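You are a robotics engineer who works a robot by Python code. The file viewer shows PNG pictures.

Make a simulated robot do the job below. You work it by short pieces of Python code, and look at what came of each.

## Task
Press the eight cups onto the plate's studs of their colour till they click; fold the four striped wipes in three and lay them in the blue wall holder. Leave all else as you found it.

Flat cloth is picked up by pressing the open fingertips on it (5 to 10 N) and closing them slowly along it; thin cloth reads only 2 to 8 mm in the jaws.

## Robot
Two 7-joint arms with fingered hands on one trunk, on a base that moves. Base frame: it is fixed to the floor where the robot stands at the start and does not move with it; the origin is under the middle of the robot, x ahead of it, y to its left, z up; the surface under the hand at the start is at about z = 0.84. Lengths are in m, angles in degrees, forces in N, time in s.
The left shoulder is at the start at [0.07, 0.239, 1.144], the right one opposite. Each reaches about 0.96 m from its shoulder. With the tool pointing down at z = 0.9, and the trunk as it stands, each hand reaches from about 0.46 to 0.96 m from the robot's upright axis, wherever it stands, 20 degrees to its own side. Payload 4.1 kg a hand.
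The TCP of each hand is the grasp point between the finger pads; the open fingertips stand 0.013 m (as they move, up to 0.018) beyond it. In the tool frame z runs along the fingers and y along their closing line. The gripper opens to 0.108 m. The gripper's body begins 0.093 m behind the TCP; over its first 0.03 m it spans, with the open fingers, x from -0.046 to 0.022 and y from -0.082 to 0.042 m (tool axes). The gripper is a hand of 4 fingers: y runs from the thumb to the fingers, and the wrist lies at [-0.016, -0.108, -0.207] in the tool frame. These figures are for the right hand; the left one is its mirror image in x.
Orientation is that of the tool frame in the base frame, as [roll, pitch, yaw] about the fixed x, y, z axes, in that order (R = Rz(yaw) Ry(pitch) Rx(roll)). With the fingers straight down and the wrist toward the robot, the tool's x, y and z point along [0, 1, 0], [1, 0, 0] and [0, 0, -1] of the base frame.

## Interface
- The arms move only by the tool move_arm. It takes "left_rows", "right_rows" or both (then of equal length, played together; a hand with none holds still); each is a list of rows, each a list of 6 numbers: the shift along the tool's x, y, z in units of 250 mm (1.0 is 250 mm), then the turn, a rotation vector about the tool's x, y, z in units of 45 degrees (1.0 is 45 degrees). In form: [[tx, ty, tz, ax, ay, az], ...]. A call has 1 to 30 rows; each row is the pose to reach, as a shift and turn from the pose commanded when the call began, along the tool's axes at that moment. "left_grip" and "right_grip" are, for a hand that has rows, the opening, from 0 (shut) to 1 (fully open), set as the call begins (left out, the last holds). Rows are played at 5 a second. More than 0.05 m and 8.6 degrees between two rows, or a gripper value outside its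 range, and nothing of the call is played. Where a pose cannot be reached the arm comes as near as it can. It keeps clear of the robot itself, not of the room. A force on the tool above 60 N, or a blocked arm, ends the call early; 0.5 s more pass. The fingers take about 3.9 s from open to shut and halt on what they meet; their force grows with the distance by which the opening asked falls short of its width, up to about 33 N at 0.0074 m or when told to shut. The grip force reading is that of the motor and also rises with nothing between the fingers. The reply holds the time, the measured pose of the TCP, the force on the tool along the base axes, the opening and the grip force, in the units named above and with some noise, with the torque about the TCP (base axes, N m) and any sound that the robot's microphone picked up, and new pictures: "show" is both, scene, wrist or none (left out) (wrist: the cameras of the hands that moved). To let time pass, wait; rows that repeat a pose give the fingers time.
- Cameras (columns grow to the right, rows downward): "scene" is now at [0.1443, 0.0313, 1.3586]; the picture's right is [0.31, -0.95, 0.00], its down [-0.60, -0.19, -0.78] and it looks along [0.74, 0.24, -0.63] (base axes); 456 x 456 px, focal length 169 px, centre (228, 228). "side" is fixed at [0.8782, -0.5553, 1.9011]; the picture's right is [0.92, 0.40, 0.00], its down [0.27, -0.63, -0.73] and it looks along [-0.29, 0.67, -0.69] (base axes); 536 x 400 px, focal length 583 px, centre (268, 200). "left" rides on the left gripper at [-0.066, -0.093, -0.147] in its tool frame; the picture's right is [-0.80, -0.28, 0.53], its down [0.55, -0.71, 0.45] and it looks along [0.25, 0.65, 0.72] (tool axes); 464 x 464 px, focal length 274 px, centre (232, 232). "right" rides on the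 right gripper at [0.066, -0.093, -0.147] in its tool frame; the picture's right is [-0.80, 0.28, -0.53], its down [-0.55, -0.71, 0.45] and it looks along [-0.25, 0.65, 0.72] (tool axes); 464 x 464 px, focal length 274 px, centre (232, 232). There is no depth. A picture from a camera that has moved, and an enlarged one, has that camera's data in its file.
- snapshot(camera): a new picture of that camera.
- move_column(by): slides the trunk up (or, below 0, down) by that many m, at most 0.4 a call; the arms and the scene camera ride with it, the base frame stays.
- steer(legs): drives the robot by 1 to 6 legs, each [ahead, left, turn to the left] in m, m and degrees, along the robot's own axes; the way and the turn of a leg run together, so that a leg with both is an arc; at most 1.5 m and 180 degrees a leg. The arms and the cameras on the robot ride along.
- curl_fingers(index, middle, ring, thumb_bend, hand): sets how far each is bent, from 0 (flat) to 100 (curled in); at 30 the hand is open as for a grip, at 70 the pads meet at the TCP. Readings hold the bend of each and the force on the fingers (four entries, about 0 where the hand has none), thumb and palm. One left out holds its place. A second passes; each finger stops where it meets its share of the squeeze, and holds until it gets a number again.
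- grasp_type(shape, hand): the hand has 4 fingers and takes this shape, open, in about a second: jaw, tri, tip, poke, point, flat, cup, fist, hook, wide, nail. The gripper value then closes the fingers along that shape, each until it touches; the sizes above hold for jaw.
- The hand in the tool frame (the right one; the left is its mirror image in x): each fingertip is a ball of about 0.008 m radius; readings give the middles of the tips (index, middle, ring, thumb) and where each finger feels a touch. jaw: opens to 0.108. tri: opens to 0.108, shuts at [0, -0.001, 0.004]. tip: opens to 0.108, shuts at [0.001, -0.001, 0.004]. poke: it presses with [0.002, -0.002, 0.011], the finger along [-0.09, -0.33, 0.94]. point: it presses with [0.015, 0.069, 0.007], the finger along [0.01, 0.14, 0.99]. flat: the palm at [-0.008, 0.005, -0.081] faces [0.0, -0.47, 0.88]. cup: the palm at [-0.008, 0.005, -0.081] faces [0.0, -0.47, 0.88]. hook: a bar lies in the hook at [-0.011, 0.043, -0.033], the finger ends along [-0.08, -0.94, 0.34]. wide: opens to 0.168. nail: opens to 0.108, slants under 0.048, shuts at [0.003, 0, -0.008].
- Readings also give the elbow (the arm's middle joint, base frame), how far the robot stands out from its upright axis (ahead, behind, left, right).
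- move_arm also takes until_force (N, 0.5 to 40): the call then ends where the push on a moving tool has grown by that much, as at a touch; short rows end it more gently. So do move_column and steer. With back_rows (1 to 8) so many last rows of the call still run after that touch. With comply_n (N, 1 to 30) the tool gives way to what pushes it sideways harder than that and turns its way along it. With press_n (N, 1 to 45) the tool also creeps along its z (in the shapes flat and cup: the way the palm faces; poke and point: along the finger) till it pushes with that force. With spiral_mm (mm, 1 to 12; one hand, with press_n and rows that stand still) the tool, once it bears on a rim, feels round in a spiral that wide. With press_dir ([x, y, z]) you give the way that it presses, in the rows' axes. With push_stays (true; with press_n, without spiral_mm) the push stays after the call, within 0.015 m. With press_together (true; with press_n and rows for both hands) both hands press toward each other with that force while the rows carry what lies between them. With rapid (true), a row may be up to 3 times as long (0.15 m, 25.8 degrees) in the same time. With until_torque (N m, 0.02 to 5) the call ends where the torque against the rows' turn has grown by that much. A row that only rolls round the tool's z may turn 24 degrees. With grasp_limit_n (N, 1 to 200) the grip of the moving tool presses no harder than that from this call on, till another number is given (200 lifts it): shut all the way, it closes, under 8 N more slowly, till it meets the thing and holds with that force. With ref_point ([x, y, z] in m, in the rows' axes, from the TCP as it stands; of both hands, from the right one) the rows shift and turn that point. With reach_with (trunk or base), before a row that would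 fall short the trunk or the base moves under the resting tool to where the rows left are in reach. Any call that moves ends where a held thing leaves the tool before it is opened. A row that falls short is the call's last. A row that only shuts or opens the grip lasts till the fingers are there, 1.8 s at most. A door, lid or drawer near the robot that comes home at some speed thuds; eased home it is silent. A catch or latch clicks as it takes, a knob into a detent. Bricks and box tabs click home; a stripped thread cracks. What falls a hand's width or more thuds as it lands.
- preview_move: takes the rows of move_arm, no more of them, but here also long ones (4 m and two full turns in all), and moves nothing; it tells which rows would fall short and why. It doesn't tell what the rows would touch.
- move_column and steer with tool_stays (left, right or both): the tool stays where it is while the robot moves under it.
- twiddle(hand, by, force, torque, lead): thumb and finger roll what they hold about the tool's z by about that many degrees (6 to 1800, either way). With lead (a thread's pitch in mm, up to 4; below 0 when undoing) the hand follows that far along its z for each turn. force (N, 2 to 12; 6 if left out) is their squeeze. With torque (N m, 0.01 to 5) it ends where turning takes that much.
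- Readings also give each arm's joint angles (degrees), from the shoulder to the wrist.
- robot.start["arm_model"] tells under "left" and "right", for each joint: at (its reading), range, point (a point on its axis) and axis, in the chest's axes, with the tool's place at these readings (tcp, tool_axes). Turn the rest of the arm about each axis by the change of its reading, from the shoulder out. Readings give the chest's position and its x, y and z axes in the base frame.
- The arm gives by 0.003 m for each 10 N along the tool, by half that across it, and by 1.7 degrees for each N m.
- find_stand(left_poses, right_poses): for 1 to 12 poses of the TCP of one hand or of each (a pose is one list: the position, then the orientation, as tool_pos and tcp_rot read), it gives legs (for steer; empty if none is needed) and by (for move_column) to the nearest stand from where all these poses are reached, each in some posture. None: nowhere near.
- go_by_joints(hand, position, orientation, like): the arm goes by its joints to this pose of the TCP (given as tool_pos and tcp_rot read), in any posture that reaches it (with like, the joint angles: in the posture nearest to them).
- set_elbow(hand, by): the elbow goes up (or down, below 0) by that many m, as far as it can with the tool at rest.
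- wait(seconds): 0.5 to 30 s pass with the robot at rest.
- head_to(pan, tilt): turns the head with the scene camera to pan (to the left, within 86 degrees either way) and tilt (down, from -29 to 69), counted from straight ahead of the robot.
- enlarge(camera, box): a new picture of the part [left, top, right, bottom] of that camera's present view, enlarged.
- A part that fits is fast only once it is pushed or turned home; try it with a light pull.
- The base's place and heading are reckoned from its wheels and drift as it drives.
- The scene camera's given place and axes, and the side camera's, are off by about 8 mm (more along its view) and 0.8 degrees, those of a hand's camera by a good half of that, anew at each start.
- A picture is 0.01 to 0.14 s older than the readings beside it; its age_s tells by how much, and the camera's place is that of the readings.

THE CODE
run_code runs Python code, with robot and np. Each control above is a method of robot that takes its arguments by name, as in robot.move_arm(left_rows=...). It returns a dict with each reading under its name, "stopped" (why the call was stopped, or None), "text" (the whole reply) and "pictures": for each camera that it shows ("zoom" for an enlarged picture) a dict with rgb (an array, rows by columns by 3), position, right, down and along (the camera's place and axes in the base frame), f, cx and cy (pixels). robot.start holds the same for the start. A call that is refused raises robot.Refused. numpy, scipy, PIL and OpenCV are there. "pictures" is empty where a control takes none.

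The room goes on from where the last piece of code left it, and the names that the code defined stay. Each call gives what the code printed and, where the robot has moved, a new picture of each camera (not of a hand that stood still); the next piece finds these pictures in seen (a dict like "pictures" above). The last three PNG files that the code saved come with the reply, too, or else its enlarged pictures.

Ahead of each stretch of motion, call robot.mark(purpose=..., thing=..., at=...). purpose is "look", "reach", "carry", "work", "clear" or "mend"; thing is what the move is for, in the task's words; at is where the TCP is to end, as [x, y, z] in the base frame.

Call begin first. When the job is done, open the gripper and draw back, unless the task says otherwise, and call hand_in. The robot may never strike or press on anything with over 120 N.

Request:
begin()

```text
The code runs in /workdir/runs/start0.
time_s: 0.0
left_tool_pos: [0.4886, 0.4655, 1.0518]
left_tcp_rot: [-179.8, 0.1, 90.0]
left_ft_force: [0.0, 0.0, 0.0]
left_moment: [0.0, 0.0, 0.0]
left_opening: 0.1076
left_grip_force: 0.0
left_shape: jaw
left_bend: [30.0, 30.0, 30.0, 30.0]
left_finger forces: [0.1, 0.1, 0.0, 0.0, 0.1, 0.1]
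left_fingertips: [[-0.0085, 0.0614, 0.0035], [0.0098, 0.0611, 0.0039], [0.028, 0.0617, 0.0], [0.006, -0.0612, 0.002]]
left_joint angles: [-0.8, 84.9, 22.5, 133.0, 76.4, -81.5, 41.2]
left_elbow: [0.0971, 0.622, 1.121]
right_tool_pos: [0.6401, 0.0243, 1.0198]
right_tcp_rot: [-179.9, 0.0, 90.0]
right_ft_force: [0.0, 0.0, 0.0]
right_moment: [0.0, 0.0, 0.0]
right_opening: 0.108
right_grip_force: 0.1
right_shape: jaw
right_bend: [30.0, 30.0, 30.0, 30.0]
right_finger forces: [0.1, 0.0, 0.1, 0.0, 0.1, 0.0]
right_fingertips: [[0.0097, 0.0618, 0.0034], [-0.0102, 0.0618, 0.0044], [-0.028, 0.0615, 0.0003], [-0.0066, -0.0607, 0.0019]]
right_joint angles: [80.8, 30.9, -49.1, 92.9, -130.0, 99.1, -114.7]
right_elbow: [0.4679, -0.31, 1.143]
trunk travel left (down, up): [-0.65, 0.29]
robot x, y, heading: [0.0023, 0.0009, -0.0]
stands out: [0.72, 0.29, 0.7, 0.38]
chest position: [0.0041, 0.0021, 1.1434]
chest axes: [[1.0, 0.0, -0.0036], [0.0, 1.0, -0.0019], [0.0036, 0.0019, 1.0]]
head pan, tilt: [17.8, 38.8]
at 0 s; pictures: scene, right, left, side
```

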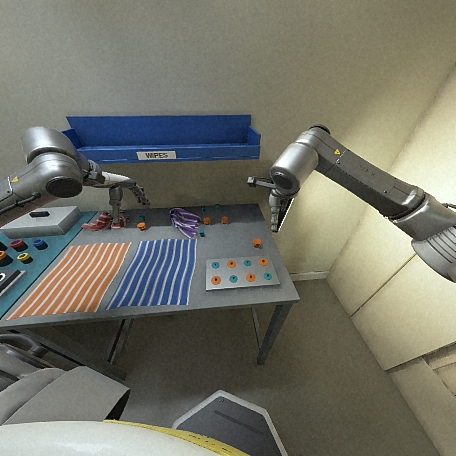

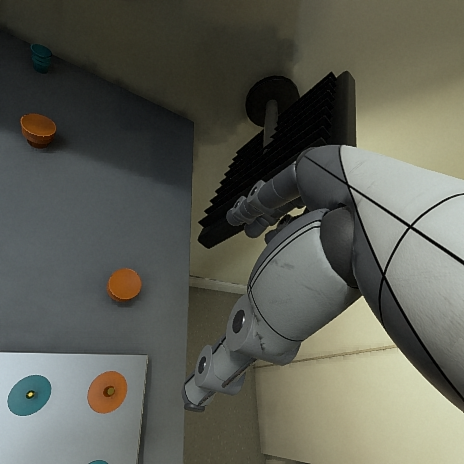

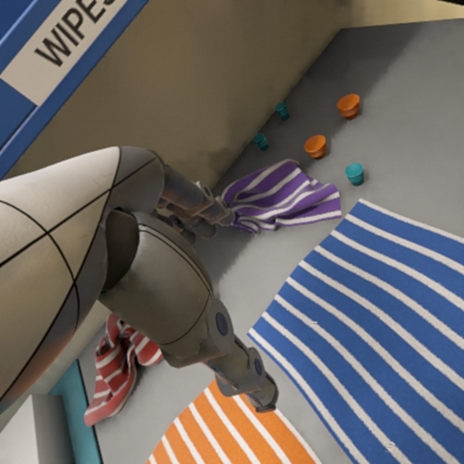

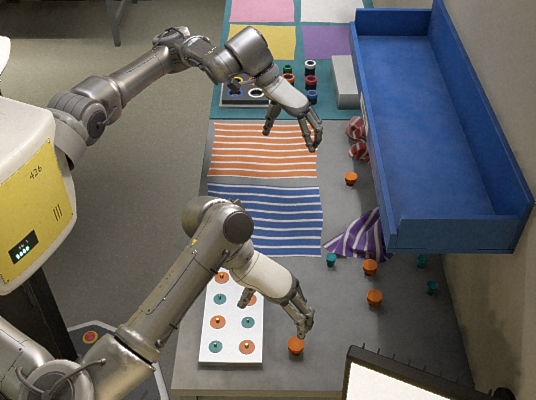

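```python
import numpy as np, json
from PIL import Image
print(robot.start.keys())
for k,v in robot.start['pictures'].items():
    print(k,{a:b for a,b in v.items() if a!='rgb'})
print(robot.start['arm_model'])
def save(p,name,s=1):
    im=Image.fromarray(np.asarray(p['rgb'] if isinstance(p,dict) else p).astype(np.uint8))
    if s!=1: im=im.resize((int(im.width*s),int(im.height*s)),Image.LANCZOS)
    im.save(name)
r=robot.enlarge(camera='scene',box=[150,180,300,330]); z1=r['pictures']['zoom']; save(z1,'z1.png')
print({a:b for a,b in z1.items() if a!='rgb'}, z1['rgb'].shape)
r=robot.enlarge(camera='side',box=[180,220,460,400]); z2=r['pictures']['zoom']; save(z2,'z2.png')
print({a:b for a,b in z2.items() if a!='rgb'}, z2['rgb'].shape)
r=robot.enlarge(camera='scene',box=[0,170,180,350]); z3=r['pictures']['zoom']; save(z3,'z3.png')
```

```text
dict_keys(['stopped', 'text', 'time_s', 'left_tool_pos', 'left_tcp_rot', 'left_ft_force', 'left_moment', 'left_opening', 'left_grip_force', 'left_shape', 'left_bend', 'left_finger forces', 'left_fingertips', 'left_joint angles', 'left_elbow', 'right_tool_pos', 'right_tcp_rot', 'right_ft_force', 'right_moment', 'right_opening', 'right_grip_force', 'right_shape', 'right_bend', 'right_finger forces', 'right_fingertips', 'right_joint angles', 'right_elbow', 'trunk travel left (down, up)', 'robot x, y, heading', 'stands out', 'chest position', 'chest axes', 'head pan, tilt', 'pictures', 'arm_model'])
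scene {'position': array([0.1443, 0.0313, 1.3586]), 'right': array([ 3.059e-01, -9.521e-01,  7.000e-04]), 'down': array([-0.5993, -0.1931, -0.7769]), 'along': array([ 0.7398,  0.2372, -0.6297]), 'f': 169.0, 'cx': 228.0, 'cy': 228.0, 'age_s': 0.118}
right {'position': array([0.547 , 0.0884, 1.1671]), 'right': array([ 0.2845, -0.7978,  0.5315]), 'down': array([-0.7067, -0.5492, -0.4461]), 'along': array([ 0.6478, -0.2487, -0.7201]), 'f': 274.3, 'cx': 232.0, 'cy': 232.0, 'age_s': 0.13}
left {'position': array([0.3955, 0.3995, 1.2004]), 'right': array([-0.2847, -0.7981, -0.5311]), 'down': array([-0.7079,  0.5486, -0.4449]), 'along': array([ 0.6464,  0.2493, -0.7211]), 'f': 274.3, 'cx': 232.0, 'cy': 232.0, 'age_s': 0.133}
side {'position': array([ 0.8782, -0.5553,  1.9011]), 'right': array([0.9179, 0.3969, 0.    ]), 'down': array([ 0.2733, -0.632 , -0.7252]), 'along': array([-0.2878,  0.6656, -0.6885]), 'f': 583.2, 'cx': 268.0, 'cy': 200.0, 'age_s': 0.128}
{'left': {'at': [-0.85, 84.86, 22.48, 133.03, 76.43, -81.51, 41.2], 'range': [[-66.0, 170.0], [-23.0, 147.0], [-147.0, 147.0], [2.0, 144.0], [-164.0, 164.0], [-115.0, 115.0], [-172.0, 172.0]], 'point': [[0.0659, 0.1635, 0.0008], [0.0656, 0.2371, 0.001], [0.065, 0.3515, -0.0091], [0.0928, 0.6197, -0.0209], [0.1847, 0.5746, 0.02], [0.3719, 0.4772, 0.1205], [0.4052, 0.4773, 0.0767]], 'axis': [[0.0011, -0.9548, -0.2973], [0.9999, 0.0044, -0.0105], [0.0053, -0.9961, 0.0878], [0.373, -0.0795, -0.9244], [-0.6819, 0.6522, -0.3312], [-0.5242, -0.7515, -0.4006], [-0.6052, -0.0023, 0.7961]], 'slides': [False, False, False, False, False, False, False], 'tcp': [0.481, 0.4615, -0.086], 'tool_axes': [[-0.0003, 1.0, 0.0026], [1.0, 0.0003, 0.0043], [0.0043, 0.0026, -1.0]]}, 'right': {'at': [80.76, 30.87, -49.11, 92.9, -129.99, 99.13, -114.66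], 'range': [[-66.0, 170.0], [-23.0, 147.0], [-147.0, 147.0], [2.0, 144.0], [-164.0, 164.0], [-115.0, 115.0], [-172.0, 172.0]], 'point': [[0.0659, -0.1678, 0.0002], [0.0873, -0.236, 0.0176], [0.1975, -0.2672, 0.0089], [0.4634, -0.3123, 0.0003], [0.5185, -0.2248, 0.0385], [0.5233, 0.0037, 0.0877], [0.5567, 0.0038, 0.0439]], 'axis': [[-0.0011, -0.9559, 0.2937], [-0.1571, -0.2899, -0.9441], [0.9593, -0.2719, -0.0762], [-0.0348, -0.3814, 0.9238], [0.2313, 0.8962, 0.3787], [-0.7225, 0.4189, -0.55], [0.6065, 0.0023, -0.7951]], 'slides': [False, False, False, False, False, False, False], 'tcp': [0.6328, 0.0205, -0.1186], 'tool_axes': [[0.0, 1.0, 0.0029], [1.0, 0.0, 0.0059], [0.0059, 0.003, -1.0]]}}
{'position': array([0.1443, 0.0313, 1.3586]), 'right': array([ 3.059e-01, -9.521e-01,  7.000e-04]), 'down': array([-0.5993, -0.1931, -0.7769]), 'along': array([ 0.7398,  0.2372, -0.6297]), 'f': 513.8, 'cx': 237.1, 'cy': 145.9, 'age_s': 0.118} (456, 456, 3)
{'position': array([ 0.8782, -0.5553,  1.9011]), 'right': array([0.9179, 0.3969, 0.    ]), 'down': array([ 0.2733, -0.632 , -0.7252]), 'along': array([-0.2878,  0.6656, -0.6885]), 'f': 1116.5, 'cx': 168.5, 'cy': 17.1, 'age_s': 0.128} (400, 536, 3)
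at 0 s; pictures: z1.png, z2.png, z3.png
```

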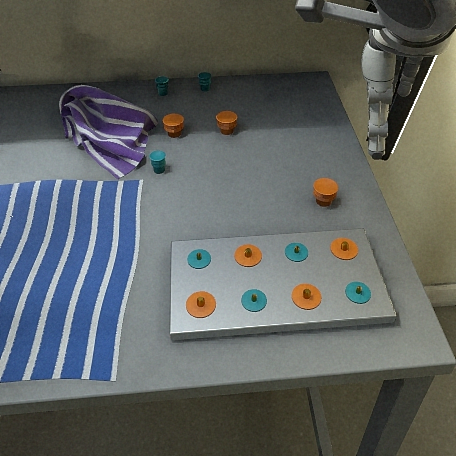

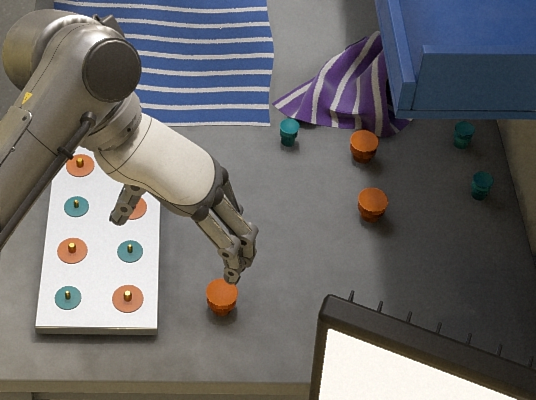

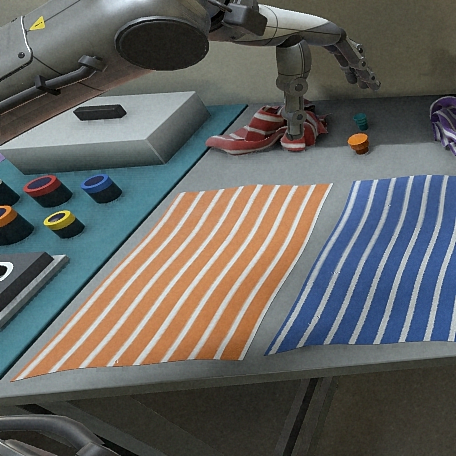

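```python
def zoom(cam,box,name=None,s=1):
    r=robot.enlarge(camera=cam,box=box); z=r['pictures']['zoom']
    if name: save(z,name,s)
    return z
z4=zoom('right',[80,245,170,335],'z1.png',1.5)
z5=zoom('right',[0,335,160,464],'z2.png',1.5)
z6=zoom('left',[240,80,390,230],'z3.png',1.5)
```

```text
at 0 s; pictures: z1.png, z2.png, z3.png
```

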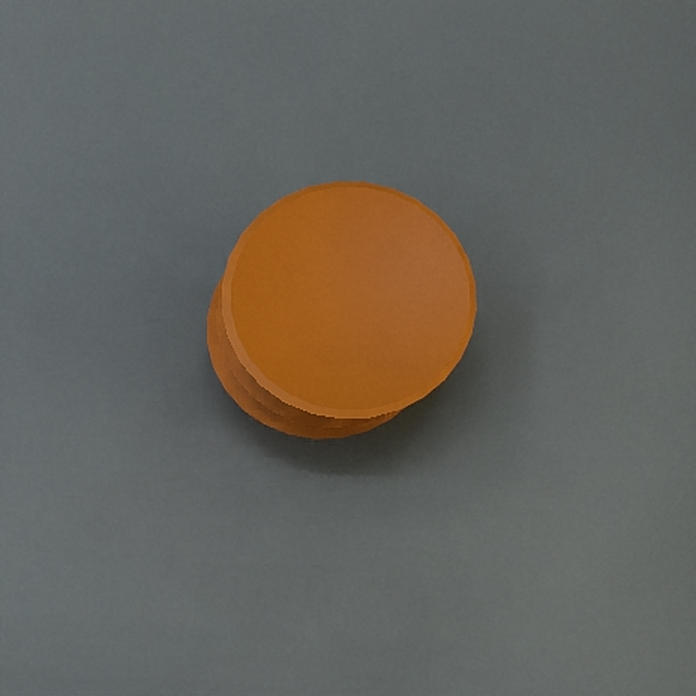

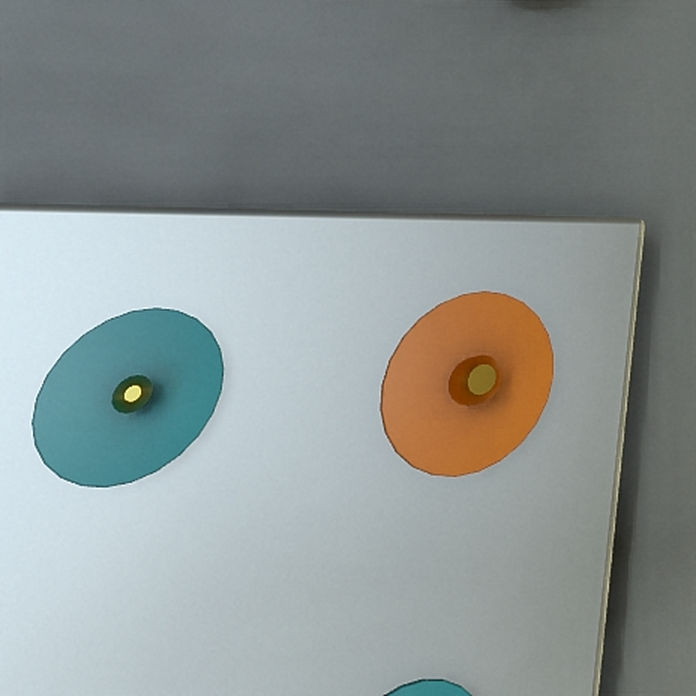

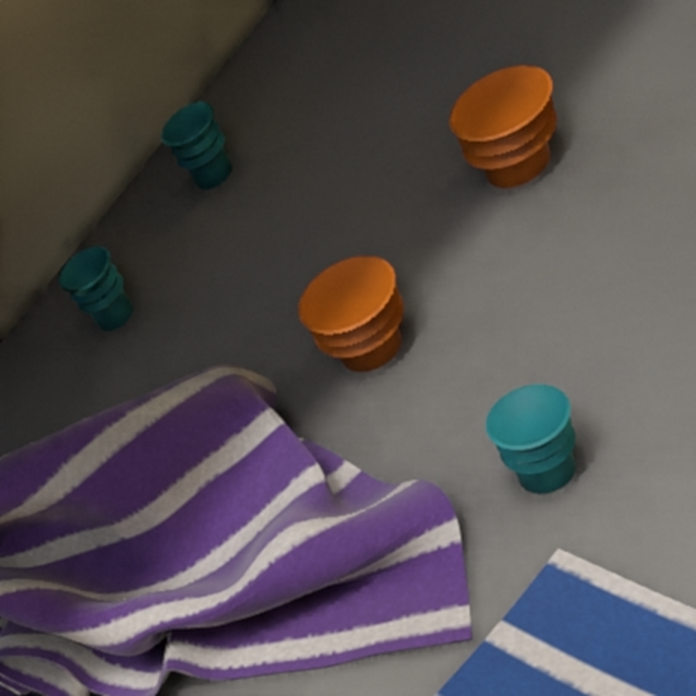

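```python
z7=zoom('scene',[50,80,290,230],'z1.png',2)
z8=zoom('side',[310,0,536,280],'z2.png',2)
z9=zoom('side',[190,40,400,260],'z3.png',2)
```

```text
at 0 s; pictures: z1.png, z2.png, z3.png
```

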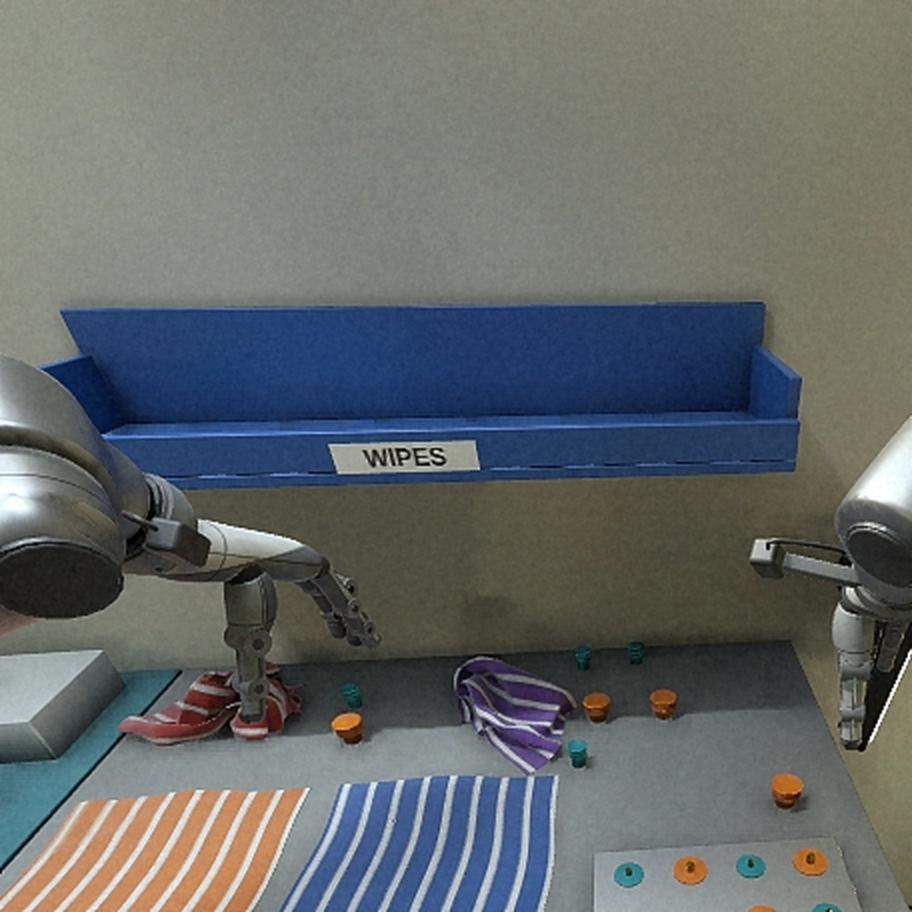

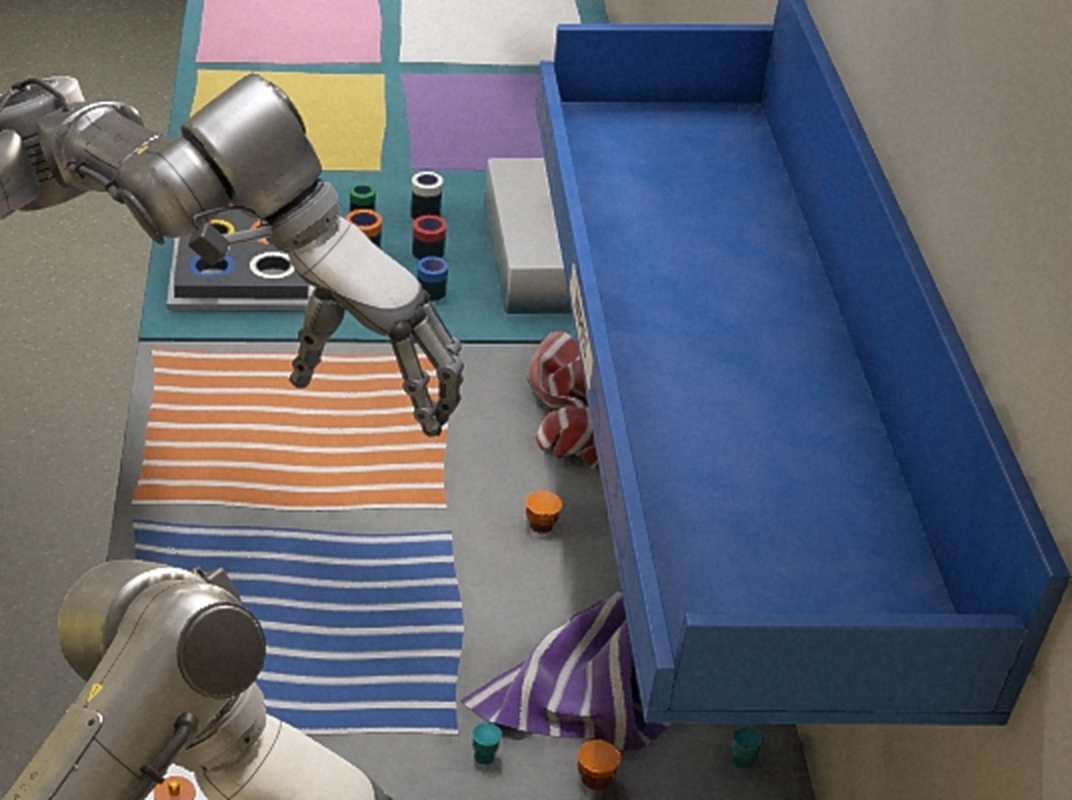

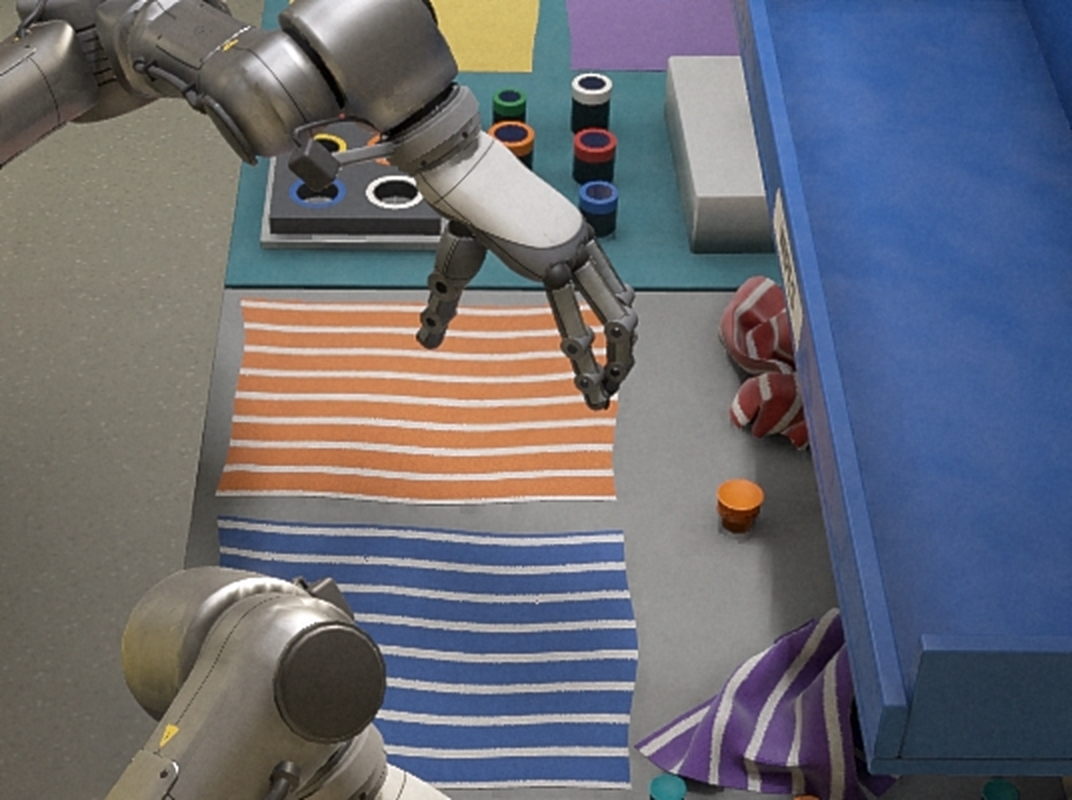

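```python
from scipy.spatial.transform import Rotation as Rot
np.set_printoptions(precision=4,suppress=True,linewidth=160)
def ray(p,u,v):
    d=np.array(p['along'])+np.array(p['right'])*(u-p['cx'])/p['f']+np.array(p['down'])*(v-p['cy'])/p['f']
    return np.array(p['position']),d/np.linalg.norm(d)
def hit(p,u,v,z):
    o,d=ray(p,u,v); return o+d*(z-o[2])/d[2]
def proj(p,X):
    d=np.array(X)-np.array(p['position']); w=d@np.array(p['along'])
    return np.array([p['cx']+p['f']*(d@np.array(p['right']))/w, p['cy']+p['f']*(d@np.array(p['down']))/w])
def tri(*obs):
    A=np.zeros((3,3));b=np.zeros(3)
    R=[]
    for p,u,v in obs:
        o,d=ray(p,u,v); M=np.eye(3)-np.outer(d,d); A+=M;b+=M@o;R.append((o,M))
    X=np.linalg.solve(A,b)
    return X,[round(float(np.linalg.norm(M@(X-o))),4) for o,M in R]
P0=robot.start['pictures']
# cups tops
print('o near',tri((z1,325.5,186),(z2,222,293),(z4,349/1.5,299/1.5)))
print('o2',tri((z1,227,117),(z2,373,200),(z6,503/1.5,103/1.5)))
print('o3',tri((z1,173.5,119.5),(z2,364.5,141.5),(z6,348/1.5,294/1.5)))
print('t1',tri((z1,157.5,155.5),(z2,289,126),(z6,529/1.5,416/1.5)))
print('t2',tri((z1,205,75),(z2,482,180),(z6,187/1.5,124/1.5)))
print('t3',tri((z1,162,80),(z2,464,129),(z6,86/1.5,268/1.5)))
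print('o4',tri((z3,358,139),(z9,370,246.5)))
print('blue corner',tri((z1,143,180),(z2,270,125),(z6,558/1.5,550/1.5)))
print('plate corner', tri((z1,364,229),(z2,158,328),(z5,644/1.5,220/1.5)))
print('stud o', tri((z1,344.5,248),(z2,128,298),(z5,467/1.5,384/1.5)))
print('stud t', tri((z1,296.5,252),(z2,130,251),(z5,128/1.5,397/1.5)))
print('table corners')
for uv in [(329,71),(455,363),(0,403),(0,85)]: print(hit(z1,*uv,0.84))
print('holder')
print(tri((z7,763/2,303/2),(z8,1066/2,575/2)))
print(tri((z7,798/2,421/2),(z8,657/2,670/2)))
print(tri((z7,795/2,470/2),(z8,646/2,722/2)))
print(tri((z7,800/2,378/2),(z8,681/2,628/2)))
print(tri((z7,92/2,356/2),(z8,772/2,28/2)))
print(tri((z7,121/2,424/2),(z8,762/2,102/2)))
```

```text
o near (array([0.6681, 0.0738, 0.8704]), [0.0028, 0.0013, 0.0034])
o2 (array([0.7795, 0.2491, 0.8748]), [0.0029, 0.0041, 0.005])
o3 (array([0.7468, 0.3286, 0.8747]), [0.0025, 0.004, 0.0047])
t1 (array([0.6563, 0.3155, 0.8757]), [0.002, 0.0039, 0.0042])
t2 (array([0.8885, 0.3276, 0.8748]), [0.003, 0.0028, 0.0043])
t3 (array([0.852 , 0.3954, 0.8742]), [0.0032, 0.0037, 0.0048])
o4 (array([0.6154, 0.6113, 0.8721]), [0.0026, 0.0026])
blue corner (array([0.6283, 0.3295, 0.8488]), [0.0018, 0.0045, 0.004])
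plate corner (array([0.6191, 0.0143, 0.8573]), [0.0028, 0.0008, 0.0031])
stud o (array([0.5759, 0.0335, 0.8612]), [0.0031, 0.0013, 0.0039])
stud t (array([0.5527, 0.0885, 0.8613]), [0.0026, 0.0012, 0.0035])
table corners
[1.0301 0.1268 0.84  ]
[ 0.478  -0.1031  0.84  ]
[0.2964 0.3265 0.84  ]
[0.7899 0.7056 0.84  ]
holder
(array([0.9962, 0.2034, 1.2807]), [0.0007, 0.0007])
(array([0.8037, 0.1222, 1.2058]), [0.0006, 0.0006])
(array([0.8038, 0.1203, 1.1619]), [0.0001, 0.0001])
(array([0.8114, 0.1256, 1.2402]), [0.0008, 0.0008])
(array([0.7044, 0.8718, 1.2414]), [0.0031, 0.0031])
(array([0.7068, 0.8809, 1.1704]), [0.0003, 0.0003])
at 0 s; pictures: none, as the robot has not moved
```

```python
TH=np.radians(22.8)
U=np.array([np.cos(TH),np.sin(TH),0]);W=np.array([-np.sin(TH),np.cos(TH),0]);Z=np.array([0,0,1.])
RT=np.array([U,W,Z])
def T(X): return RT@np.array(X)
def B(x): return RT.T@np.array(x)
zt=0.845
print('orange', [T(hit(z3,*uv,zt)) for uv in [(181,193),(333,183),(243,360),(12,381)]])
print('blue', [T(hit(z3,*uv,zt)) for uv in [(355,181),(264,355)]],[T(hit(z1,*uv,zt)) for uv in [(143,180),(116,381)]])
print('orange side', [T(hit(z9,uv[0]/2,uv[1]/2,zt)) for uv in [(241,300),(216,495),(616,499)]])
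print('blue side', [T(hit(z9,uv[0]/2,uv[1]/2,zt)) for uv in [(218,517),(623,531),(630,786)]])
print('studs',[T(hit(z1,*uv,0.86)) for uv in [(199,259),(248,255.5),(296.5,252),(344.5,248),(201,304),(254,300),(306.5,296),(358,292)]])
print('t4',T(hit(z3,360,116,0.874)))
print('red',[T(hit(z3,*uv,zt)) for uv in [(205,143),(250,155),(300,153),(328,135),(265,115)]])
print('purple',[T(hit(z1,*uv,zt)) for uv in [(121,178),(146,160),(157,127),(65,137),(70,100)]])
print('mat edge',[T(hit(z3,*uv,zt)) for uv in [(247,105),(0,380)]])
za=zoom('scene',[220,130,340,250],'z1.png',1.5)
zb=zoom('side',[320,300,536,400],'z2.png',1.5)
zc=zoom('right',[180,60,380,260],'z3.png',1.5)
```

```text
orange [array([0.7112, 0.592 , 0.845 ]), array([0.7142, 0.3463, 0.845 ]), array([0.4127, 0.3454, 0.845 ]), array([0.4108, 0.5947, 0.845 ])]
blue [array([0.7161, 0.3101, 0.845 ]), array([0.4167, 0.3235, 0.845 ])] [array([0.7091, 0.0619, 0.845 ]), array([0.4096, 0.0728, 0.845 ])]
orange side [array([0.4141, 0.6025, 0.845 ]), array([0.4145, 0.3536, 0.845 ]), array([0.7166, 0.3521, 0.845 ])]
blue side [array([0.4181, 0.3287, 0.845 ]), array([0.7199, 0.3162, 0.845 ]), array([0.7113, 0.0666, 0.845 ])]
studs [array([ 0.5451, -0.016 ,  0.86  ]), array([ 0.5452, -0.0757,  0.86  ]), array([ 0.5455, -0.1356,  0.86  ]), array([ 0.5465, -0.1959,  0.86  ]), array([ 0.482 , -0.0164,  0.86  ]), array([ 0.4821, -0.0759,  0.86  ]), array([ 0.4821, -0.1358,  0.86  ]), array([ 0.4823, -0.1953,  0.86  ])]
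t4 [0.8741 0.3396 0.874 ]
red [array([0.85  , 0.6309, 0.845 ]), array([0.805 , 0.5266, 0.845 ]), array([0.803 , 0.4364, 0.845 ]), array([0.8558, 0.4044, 0.845 ]), array([0.9386, 0.5609, 0.845 ])]
purple [array([0.7163, 0.0944, 0.845 ]), array([0.7542, 0.0598, 0.845 ]), array([0.8376, 0.0458, 0.845 ]), array([0.8232, 0.1935, 0.845 ]), array([0.9315, 0.2031, 0.845 ])]
mat edge [array([0.9814, 0.6178, 0.845 ]), array([0.4131, 0.6093, 0.845 ])]
at 0 s; pictures: z1.png, z2.png, z3.png
```

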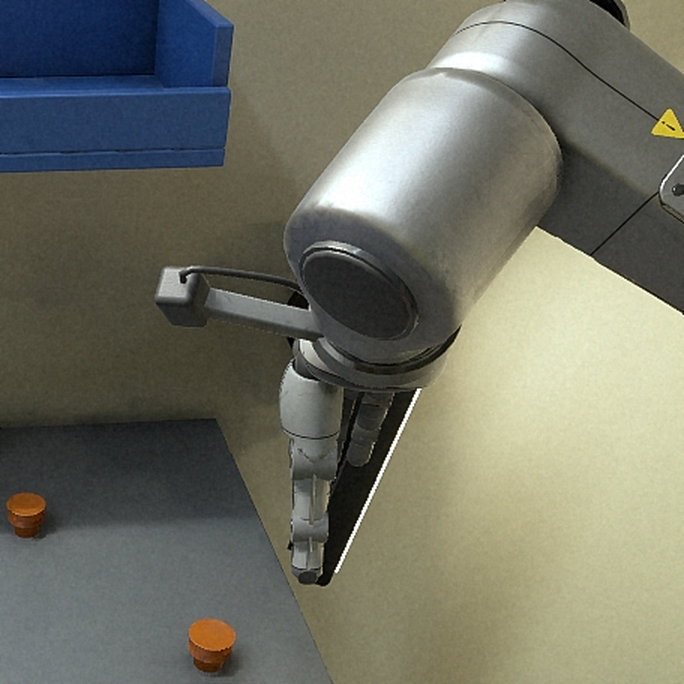

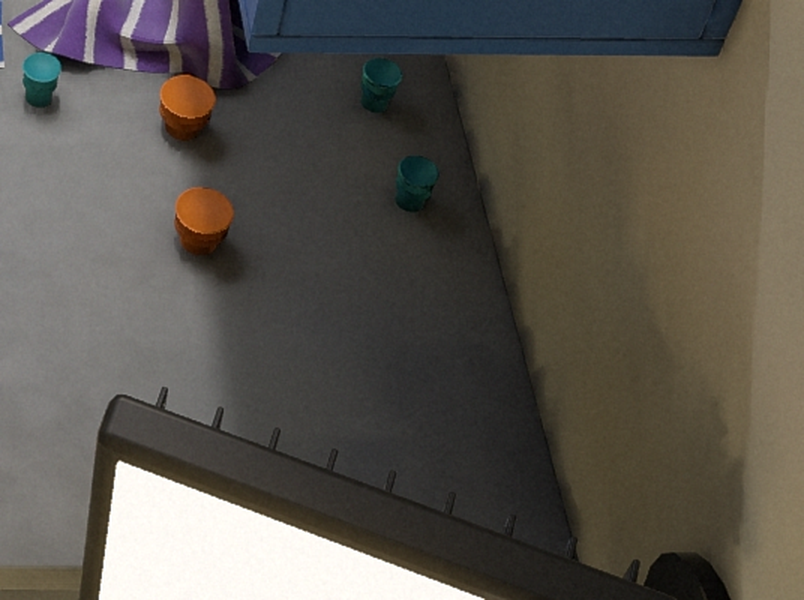

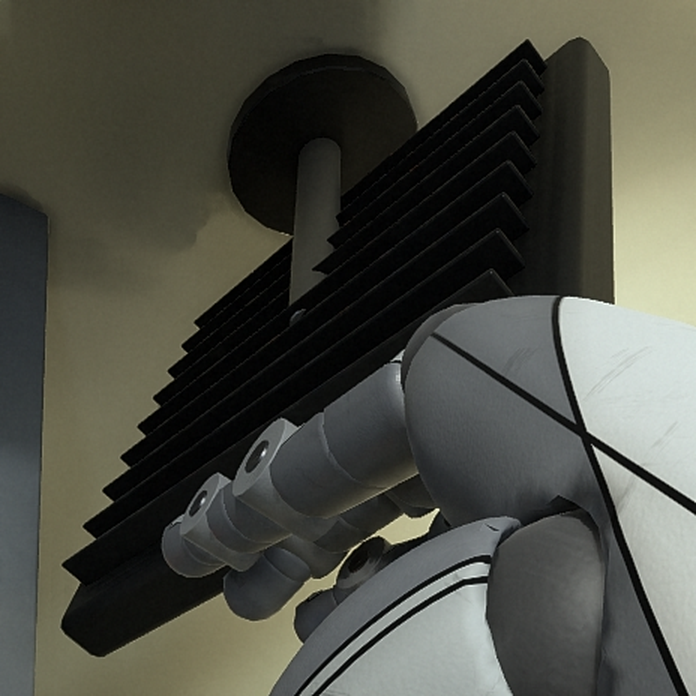

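```python
print('lamp',T(tri((za,322/1.5,583/1.5),(zc,85/1.5,645/1.5))[0]), )
print('lamp mount',T(tri((zb,686/1.5,590/1.5),(zc,320/1.5,140/1.5))[0]))
S=robot.start
AM=S['arm_model']
def fk(hand,q):
    m=AM[hand]; R=np.eye(3); t=np.zeros(3); pts=[];axs=[]
    for i in range(7):
        p=R@np.array(m['point'][i])+t; a=R@np.array(m['axis'][i]); a/=np.linalg.norm(a)
        pts.append(p);axs.append(a)
        Ri=Rot.from_rotvec(a*np.radians(q[i]-m['at'][i])).as_matrix()
        R=Ri@R; t=Ri@(t-p)+p
    return R@np.array(m['tcp'])+t, R@np.array(m['tool_axes']).T, np.array(pts),np.array(axs)
def pose(r,h): return np.array(r[h+'_tool_pos']), Rot.from_euler('xyz',r[h+'_tcp_rot'],degrees=True).as_matrix()
def Rdown(yaw,tilt=0,roll=0):
    # yaw: direction of tool y (thumb->fingers) in the base frame; tilt: fingers swung toward +y
    R0=np.array([[0,1,0],[1,0,0],[0,0,-1.]])
    return Rot.from_euler('z',yaw,degrees=True).as_matrix()@Rot.from_euler('y',-tilt,degrees=True).as_matrix()@Rot.from_euler('x',roll,degrees=True).as_matrix()@R0
def row(p0,R0,p,R):
    return list(R0.T@(np.array(p)-p0)/0.25)+list(Rot.from_matrix(R0.T@R).as_rotvec()/np.radians(45))
def eul(R): return list(Rot.from_matrix(R).as_euler('xyz',degrees=True))
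p0,R0=pose(S,'right')
r=robot.preview_move(right_rows=[row(p0,R0,[0.668,0.074,0.87],Rdown(20))])
print(r)
r=robot.preview_move(right_rows=[row(p0,R0,[0.36,-0.2,0.87],Rdown(20))])
print(r['text'])
for h in ['left','right']:
    p,R,pts,axs=fk(h,AM[h]['at']); print(h,(pts-p)@R, axs@R)
print(robot.find_stand(right_poses=[list(B([0.946,-0.042,0.865]))+eul(Rdown(22.8)),list(B([0.482,-0.136,0.89]))+eul(Rdown(50))]))
```

```text
lamp [ 0.7316 -0.3046  0.8374]
lamp mount [ 0.9871 -0.3637  0.9645]
{'stopped': None, 'text': 'every row is in reach\nright fingertips at the last pose, as now bent (base frame): [[0.721, 0.102, 0.867], [0.729, 0.085, 0.867], [0.735, 0.068, 0.871], [0.612, 0.046, 0.869]]', 'every row is in reach': '', 'right fingertips at the last pose, as now bent (base frame)': [[0.721, 0.102, 0.867], [0.729, 0.085, 0.867], [0.735, 0.068, 0.871], [0.612, 0.046, 0.869]], 'pictures': {}}
right hand would fall short: row 1 (row 1: joint 4 at its end (1 is at the shoulder); short by 0.08 m and 5.0 degrees; the last pose is in reach with the trunk moved by 0.1 m; with reach_with the robot looks for a place from which the rows are in reach)
right fingertips at the last pose, as now bent (base frame): [[0.413, -0.172, 0.867], [0.421, -0.189, 0.867], [0.427, -0.206, 0.871], [0.304, -0.228, 0.868]]
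left [[-0.2976 -0.4148 -0.0894]
 [-0.224  -0.4151 -0.0894]
 [-0.1097 -0.4157 -0.079 ]
 [ 0.1585 -0.3879 -0.0664]
 [ 0.1135 -0.2958 -0.107 ]
 [ 0.0163 -0.1082 -0.2069]
 [ 0.0162 -0.0751 -0.163 ]] [[-0.9556 -0.0005  0.2948]
 [ 0.0041  0.9999  0.0148]
 [-0.9959  0.0054 -0.0904]
 [-0.082   0.369   0.9258]
 [ 0.6515 -0.6831  0.33  ]
 [-0.7524 -0.5261  0.3964]
 [-0.     -0.6018 -0.7987]]
right [[-0.188  -0.5662 -0.1227]
 [-0.2561 -0.5447 -0.1402]
 [-0.2873 -0.4345 -0.1309]
 [-0.3325 -0.1687 -0.1209]
 [-0.2448 -0.1134 -0.1585]
 [-0.0162 -0.1083 -0.207 ]
 [-0.0162 -0.0751 -0.163 ]] [[-0.955   0.0006 -0.2966]
 [-0.2926 -0.1627  0.9423]
 [-0.2721  0.9589  0.081 ]
 [-0.3787 -0.0293 -0.9251]
 [ 0.8973  0.2335 -0.3746]
 [ 0.4173 -0.7258  0.547 ]
 [-0.      0.6018  0.7987]]
{'stopped': None, 'text': 'legs: [[0.15, 0.375, 0.0]]\nby: 0.0', 'legs': [[0.15, 0.375, 0.0]], 'by': 0.0, 'pictures': {}}
at 0 s; pictures: scene, side
```

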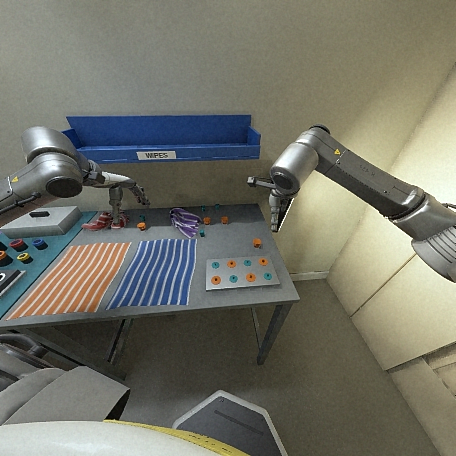

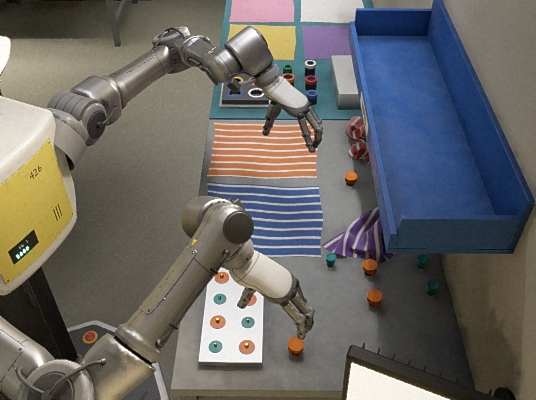

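```python
from scipy.optimize import least_squares
def chest(r):
    return np.array(r['chest position']),np.array(r['chest axes']).T
def ik(hand,p,R,q0,reg=0.0005):
    m=AM[hand]; lo=np.array(m['range'])[:,0]+2;hi=np.array(m['range'])[:,1]-2
    q0=np.clip(q0,lo+0.1,hi-0.1)
    def f(q):
        pp,RR,_,_=fk(hand,q)
        return np.r_[(pp-p)*10,Rot.from_matrix(RR@R.T).as_rotvec()*2,reg*(q-q0)*0.1]
    s=least_squares(f,q0,bounds=(lo,hi),max_nfev=60)
    e=f(s.x); return s.x,np.linalg.norm(e[:3])/10,np.degrees(np.linalg.norm(e[3:6])/2)
qR=np.array(AM['right']['at']);qL=np.array(AM['left']['at'])
for q4 in [2,20,40,120,135,144]:
    q=qR.copy();q[3]=q4;_,_,pts,_=fk('right',q);print(q4,np.linalg.norm(pts[5]-pts[1]))
def test(stand,hand,x,yaw,tilt,roll=0,q0=None):
    c=np.array([stand[0],stand[1],1.1434+stand[2]])
    q,e,ea=ik(hand,np.array(x)-c,Rdown(yaw,tilt,roll),(qR if hand=='right' else qL) if q0 is None else q0)
    _,_,pts,axs=fk(hand,q)
    return f"{hand[0]} {np.array(x)} y{yaw} t{tilt}: q={np.round(q)} err={e:.3f},{ea:.1f} elbow={np.round(pts[3]+c,2)} wrist={np.round(pts[5]+c,3)} ax6z={axs[5][2]:.2f}"
for st in [(0.08,0.19,0.05),(0.08,0.19,0.1)]:
    print(st)
    print(test(st,'right',(0.946,-0.042,0.866),0,10))
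    print(test(st,'right',(0.939,0.034,0.866),0,10))
    print(test(st,'right',(0.815,-0.072,0.866),0,0))
    print(test(st,'right',(0.645,-0.19,0.866),0,0))
    for w in [-0.016,-0.076,-0.136,-0.196]:
        print(test(st,'right',(0.545,w,0.88),0,10 if w in(-0.016,-0.136) else 0))
        print(test(st,'right',(0.482,w,0.88),0,0))
        print(test(st,'right',(0.482,w,0.92),0,0))
    print(test(st,'left',(0.874,0.34,0.866),0,10))
    print(test(st,'left',(0.804,0.325,0.866),0,0))
    print(test(st,'left',(0.545,-0.016,0.88),-45,10))
    print(test(st,'left',(0.482,-0.016,0.88),-45,0))
    print(test(st,'right',(0.874,0.34,0.866),30,10))
    print(test(st,'right',(0.804,0.325,0.866),30,0))
```

```text
2 0.7160187744180223
20 0.7068033800774567
40 0.6763718669729685
120 0.3707464964266931
135 0.2894782171070951
144 0.23900076251871644
(0.08, 0.19, 0.05)
r [ 0.946 -0.042  0.866] y0 t10: q=[  63.   37.  -49.   49. -132.   45. -153.] err=0.000,0.0 elbow=[ 0.5  -0.19  1.09] wrist=[ 0.803 -0.058  1.051] ax6z=-0.33
r [0.939 0.034 0.866] y0 t10: q=[  66.   32.  -53.   52. -139.   49. -142.] err=0.000,0.0 elbow=[ 0.52 -0.16  1.1 ] wrist=[0.796 0.018 1.051] ax6z=-0.45
r [ 0.815 -0.072  0.866] y0 t0: q=[  55.   52.  -49.   79. -129.   61. -142.] err=0.000,0.0 elbow=[ 0.44 -0.29  1.1 ] wrist=[ 0.707 -0.088  1.073] ax6z=-0.37
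r [ 0.645 -0.19   0.866] y0 t0: q=[  44.   83.  -57.  108. -124.   48. -131.] err=0.000,0.0 elbow=[ 0.3  -0.41  1.19] wrist=[ 0.537 -0.206  1.073] ax6z=-0.46
r [ 0.545 -0.016  0.88 ] y0 t10: q=[  47.   67.  -59.  142. -154.   85.  -97.] err=0.000,0.0 elbow=[ 0.37 -0.36  1.12] wrist=[ 0.402 -0.032  1.065] ax6z=-0.73
r [ 0.482 -0.016  0.88 ] y0 t0: q=[  28.   59.  -33.  142. -141.   95. -114.] err=0.009,3.0 elbow=[ 0.32 -0.36  1.03] wrist=[ 0.393 -0.035  1.09 ] ax6z=-0.51
r [ 0.482 -0.016  0.92 ] y0 t0: q=[  35.   61.  -32.  142. -132.   98. -112.] err=0.012,4.3 elbow=[ 0.35 -0.36  1.06] wrist=[ 0.401 -0.035  1.133] ax6z=-0.50
r [ 0.545 -0.076  0.88 ] y0 t0: q=[  45.   78.  -55.  134. -137.   71. -106.] err=0.000,0.0 elbow=[ 0.32 -0.4   1.16] wrist=[ 0.437 -0.092  1.087] ax6z=-0.58
r [ 0.482 -0.076  0.88 ] y0 t0: q=[   8.   60.  -11.  142. -139.   89. -130.] err=0.004,1.2 elbow=[ 0.22 -0.38  1.  ] wrist=[ 0.381 -0.096  1.088] ax6z=-0.44
r [ 0.482 -0.076  0.92 ] y0 t0: q=[  15.   65.  -11.  142. -130.   91. -127.] err=0.007,2.5 elbow=[ 0.25 -0.39  1.04] wrist=[ 0.389 -0.1    1.13 ] ax6z=-0.45
r [ 0.545 -0.136  0.88 ] y0 t10: q=[  15.   82.  -28.  136. -147.   61. -114.] err=0.000,0.0 elbow=[ 0.22 -0.42  1.14] wrist=[ 0.402 -0.152  1.065] ax6z=-0.67
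r [ 0.482 -0.136  0.88 ] y0 t0: q=[  44.   94.  -63.  142. -141.   58. -101.] err=0.000,0.0 elbow=[ 0.25 -0.42  1.24] wrist=[ 0.374 -0.152  1.087] ax6z=-0.59
r [ 0.482 -0.136  0.92 ] y0 t0: q=[  27.   96.  -37.  142. -130.   61. -110.] err=0.000,0.0 elbow=[ 0.22 -0.43  1.24] wrist=[ 0.374 -0.152  1.127] ax6z=-0.57
r [ 0.545 -0.196  0.88 ] y0 t0: q=[  12.   90.  -26.  124. -126.   52. -129.] err=0.000,0.0 elbow=[ 0.21 -0.43  1.19] wrist=[ 0.437 -0.212  1.087] ax6z=-0.47
r [ 0.482 -0.196  0.88 ] y0 t0: q=[  -2.   98.  -17.  134. -132.   47. -118.] err=0.000,0.0 elbow=[ 0.17 -0.43  1.24] wrist=[ 0.374 -0.212  1.087] ax6z=-0.53
r [ 0.482 -0.196  0.92 ] y0 t0: q=[  28.  108.  -46.  136. -128.   42. -114.] err=0.000,0.0 elbow=[ 0.18 -0.42  1.31] wrist=[ 0.374 -0.212  1.127] ax6z=-0.55
l [0.874 0.34  0.866] y0 t10: q=[ 52.  34. -56.  84.  21. -64.  63.] err=0.000,0.0 elbow=[0.47 0.57 1.02] wrist=[0.732 0.356 1.051] ax6z=-0.65
l [0.804 0.325 0.866] y0 t0: q=[ 51.  36. -55.  96.  30. -77.  63.] err=0.000,0.0 elbow=[0.46 0.59 1.03] wrist=[0.696 0.341 1.073] ax6z=-0.54
l [ 0.545 -0.016  0.88 ] y-45 t10: q=[ 53.  11. -76. 114.  14. -78.  61.] err=0.000,0.0 elbow=[0.47 0.42 0.97] wrist=[0.456 0.096 1.065] ax6z=-0.64
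l [ 0.482 -0.016  0.88 ] y-45 t0: q=[ 49.   3. -72. 117.  19. -94.  57.] err=0.000,0.0 elbow=[0.44 0.38 0.94] wrist=[0.417 0.072 1.087] ax6z=-0.50
r [0.874 0.34  0.866] y30 t10: q=[  72.    6.  -51.   37. -131.   42. -167.] err=0.000,0.0 elbow=[0.53 0.02 1.09] wrist=[0.759 0.255 1.051] ax6z=-0.17
r [0.804 0.325 0.866] y30 t0: q=[  71.   11.  -54.   54. -131.   58. -157.] err=0.000,0.0 elbow=[ 0.53 -0.02  1.09] wrist=[0.718 0.257 1.073] ax6z=-0.23
(0.08, 0.19, 0.1)
r [ 0.946 -0.042  0.866] y0 t10: q=[  61.   34.  -50.   43. -133.   39. -154.] err=0.000,0.0 elbow=[ 0.5  -0.18  1.12] wrist=[ 0.803 -0.058  1.051] ax6z=-0.32
r [0.939 0.034 0.866] y0 t10: q=[  63.   29.  -54.   46. -140.   43. -143.] err=0.000,0.0 elbow=[ 0.51 -0.14  1.13] wrist=[0.796 0.018 1.051] ax6z=-0.44
r [ 0.815 -0.072  0.866] y0 t0: q=[  52.   50.  -52.   76. -131.   56. -142.] err=0.000,0.0 elbow=[ 0.44 -0.28  1.13] wrist=[ 0.707 -0.088  1.073] ax6z=-0.37
r [ 0.645 -0.19   0.866] y0 t0: q=[  41.   80.  -59.  105. -130.   45. -128.] err=0.000,0.0 elbow=[ 0.31 -0.4   1.21] wrist=[ 0.537 -0.206  1.073] ax6z=-0.48
r [ 0.545 -0.016  0.88 ] y0 t10: q=[  39.   64.  -59.  138. -162.   81.  -98.] err=0.000,0.2 elbow=[ 0.35 -0.36  1.13] wrist=[ 0.403 -0.032  1.066] ax6z=-0.72
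r [ 0.482 -0.016  0.88 ] y0 t0: q=[  96.   50. -126.  142. -156.   73.  -46.] err=0.002,0.5 elbow=[ 0.5  -0.22  1.34] wrist=[ 0.377 -0.031  1.087] ax6z=-0.43
r [ 0.482 -0.016  0.92 ] y0 t0: q=[  26.   58.  -33.  142. -143.   94. -115.] err=0.008,2.5 elbow=[ 0.31 -0.35  1.07] wrist=[ 0.39  -0.035  1.129] ax6z=-0.51
r [ 0.545 -0.076  0.88 ] y0 t0: q=[  41.   75.  -59.  131. -145.   68. -105.] err=0.000,0.0 elbow=[ 0.32 -0.39  1.19] wrist=[ 0.437 -0.092  1.087] ax6z=-0.58
r [ 0.482 -0.076  0.88 ] y0 t0: q=[  36.   77.  -58.  142. -150.   73.  -99.] err=0.000,0.0 elbow=[ 0.3  -0.4   1.19] wrist=[ 0.374 -0.092  1.087] ax6z=-0.59
r [ 0.482 -0.076  0.92 ] y0 t0: q=[   6.   58.  -11.  142. -142.   89. -131.] err=0.002,0.7 elbow=[ 0.21 -0.37  1.04] wrist=[ 0.378 -0.095  1.127] ax6z=-0.44
r [ 0.545 -0.136  0.88 ] y0 t10: q=[  24.   82.  -46.  134. -158.   58. -104.] err=0.000,0.0 elbow=[ 0.25 -0.42  1.19] wrist=[ 0.402 -0.152  1.065] ax6z=-0.71
r [ 0.482 -0.136  0.88 ] y0 t0: q=[  35.   89.  -61.  139. -149.   58. -100.] err=0.000,0.0 elbow=[ 0.26 -0.42  1.25] wrist=[ 0.374 -0.152  1.087] ax6z=-0.59
r [ 0.482 -0.136  0.92 ] y0 t0: q=[  43.   93.  -64.  141. -143.   58. -101.] err=0.000,0.0 elbow=[ 0.25 -0.42  1.28] wrist=[ 0.374 -0.152  1.127] ax6z=-0.59
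r [ 0.545 -0.196  0.88 ] y0 t0: q=[  30.   91.  -53.  123. -137.   45. -117.] err=0.000,0.0 elbow=[ 0.24 -0.43  1.25] wrist=[ 0.437 -0.212  1.087] ax6z=-0.54
r [ 0.482 -0.196  0.88 ] y0 t0: q=[  -6.   88.  -17.  131. -138.   50. -123.] err=0.000,0.0 elbow=[ 0.16 -0.43  1.22] wrist=[ 0.374 -0.212  1.087] ax6z=-0.50
r [ 0.482 -0.196  0.92 ] y0 t0: q=[  -2.   96.  -19.  133. -134.   47. -118.] err=0.000,0.0 elbow=[ 0.17 -0.43  1.28] wrist=[ 0.374 -0.212  1.127] ax6z=-0.53
l [0.874 0.34  0.866] y0 t10: q=[ 50.  32. -59.  79.  18. -58.  65.] err=0.000,0.0 elbow=[0.46 0.56 1.06] wrist=[0.732 0.356 1.051] ax6z=-0.66
l [0.804 0.325 0.866] y0 t0: q=[ 48.  34. -56.  91.  26. -72.  63.] err=0.000,0.0 elbow=[0.45 0.58 1.05] wrist=[0.696 0.341 1.073] ax6z=-0.53
l [ 0.545 -0.016  0.88 ] y-45 t10: q=[ 39.   6. -70. 109.   6. -76.  47.] err=0.000,0.0 elbow=[0.4  0.41 0.95] wrist=[0.456 0.096 1.065] ax6z=-0.54
l [ 0.482 -0.016  0.88 ] y-45 t0: q=[ 42.   3. -75. 113.  13. -89.  53.] err=0.000,0.0 elbow=[0.41 0.39 0.96] wrist=[0.417 0.072 1.087] ax6z=-0.48
r [0.874 0.34  0.866] y30 t10: q=[  72.    3.  -57.   28. -125.   34. -170.] err=0.000,0.0 elbow=[0.52 0.04 1.13] wrist=[0.759 0.255 1.051] ax6z=-0.13
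r [0.804 0.325 0.866] y30 t0: q=[  68.    9.  -56.   49. -133.   53. -159.] err=0.000,0.0 elbow=[ 0.52 -0.01  1.11] wrist=[0.718 0.257 1.073] ax6z=-0.22
at 0 s; pictures: none, as the robot has not moved
```

```python
def emu(stand,hand,tour,r):
    p0,R0=pose(r,hand); c,Rc=chest(r)
    rows=[]
    for (x,yaw,tilt) in tour:
        p=np.array(x)-np.array(stand)+np.array([c[0],c[1],0])
        rows.append(row(p0,R0,p,Rdown(yaw,tilt)))
    return robot.preview_move(**{hand+'_rows':rows})['text'].split('\n')[0]
st=(0.08,0.21,0.1)
tour=[((0.645,-0.19,0.866),0,0),((0.545,-0.196,0.92),0,0),((0.545,-0.196,0.88),0,0),((0.727,0.036,0.866),0,0),((0.545,-0.016,0.92),0,0),((0.545,-0.016,0.88),0,0),((0.815,-0.072,0.866),0,0),((0.482,-0.136,0.92),0,0),((0.946,-0.042,0.866),0,10),((0.545,-0.136,0.92),0,10)]
print(emu(st,'right',tour,S))
for yaw in [0,20,40]:
    print(yaw,emu(st,'right',[((0.6,-0.05,0.92),0,0),((0.482,-0.016,0.92),yaw,0),((0.482,-0.016,0.88),yaw,0)],S))
    print(yaw,emu(st,'right',[((0.6,-0.05,0.92),0,0),((0.482,-0.076,0.92),yaw,10),((0.482,-0.076,0.88),yaw,10)],S))
    print(yaw,emu(st,'right',[((0.6,-0.05,0.92),0,0),((0.8,0.33,0.92),yaw,5),((0.874,0.34,0.866),yaw,5)],S))
OBS=[]
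def rec(cam,box,r,tag,name=None,s=1.5):
    z=zoom(cam,box,name,s); z=dict(z); z['tag']=tag; z['cam']=cam
    if cam in('left','right'): z['tool']=pose(r,cam); z['tips']=np.array(r[cam+'_fingertips'])
    OBS.append(z); return z
rec('right',[0,355,140,464],S,'s0 studs')
rec('right',[85,245,165,325],S,'s0 o1')
rec('right',[0,30,130,160],S,'s0 o2 t2','z1.png')
rec('right',[160,340,240,420],S,'s0 thumb','z2.png')
rec('scene',[195,235,295,335],S,'s0 plate','z3.png');
```

```text
every row is in reach
0 right hand would fall short: row 2 (row 2: joint 4 at its end (1 is at the shoulder); short by 0.008 m and 0.0 degrees; another posture of the arm reaches the last pose; with reach_with the robot looks for a place from which the rows are in reach)
0 right hand would fall short: row 2 (row 2: joint 4 at its end (1 is at the shoulder); short by 0.016 m and 1.0 degrees; another posture of the arm reaches the last pose; with reach_with the robot looks for a place from which the rows are in reach)
0 every row is in reach
20 every row is in reach
20 every row is in reach
20 every row is in reach
40 every row is in reach
40 every row is in reach
40 right hand would fall short: row 3 (row 3: joint 7 at its end (1 is at the shoulder); short by 0.05 m and 0.0 degrees; another posture of the arm reaches the last pose; with reach_with the robot looks for a place from which the rows are in reach)
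at 0 s; pictures: scene, side, z1.png, z2.png, z3.png
```

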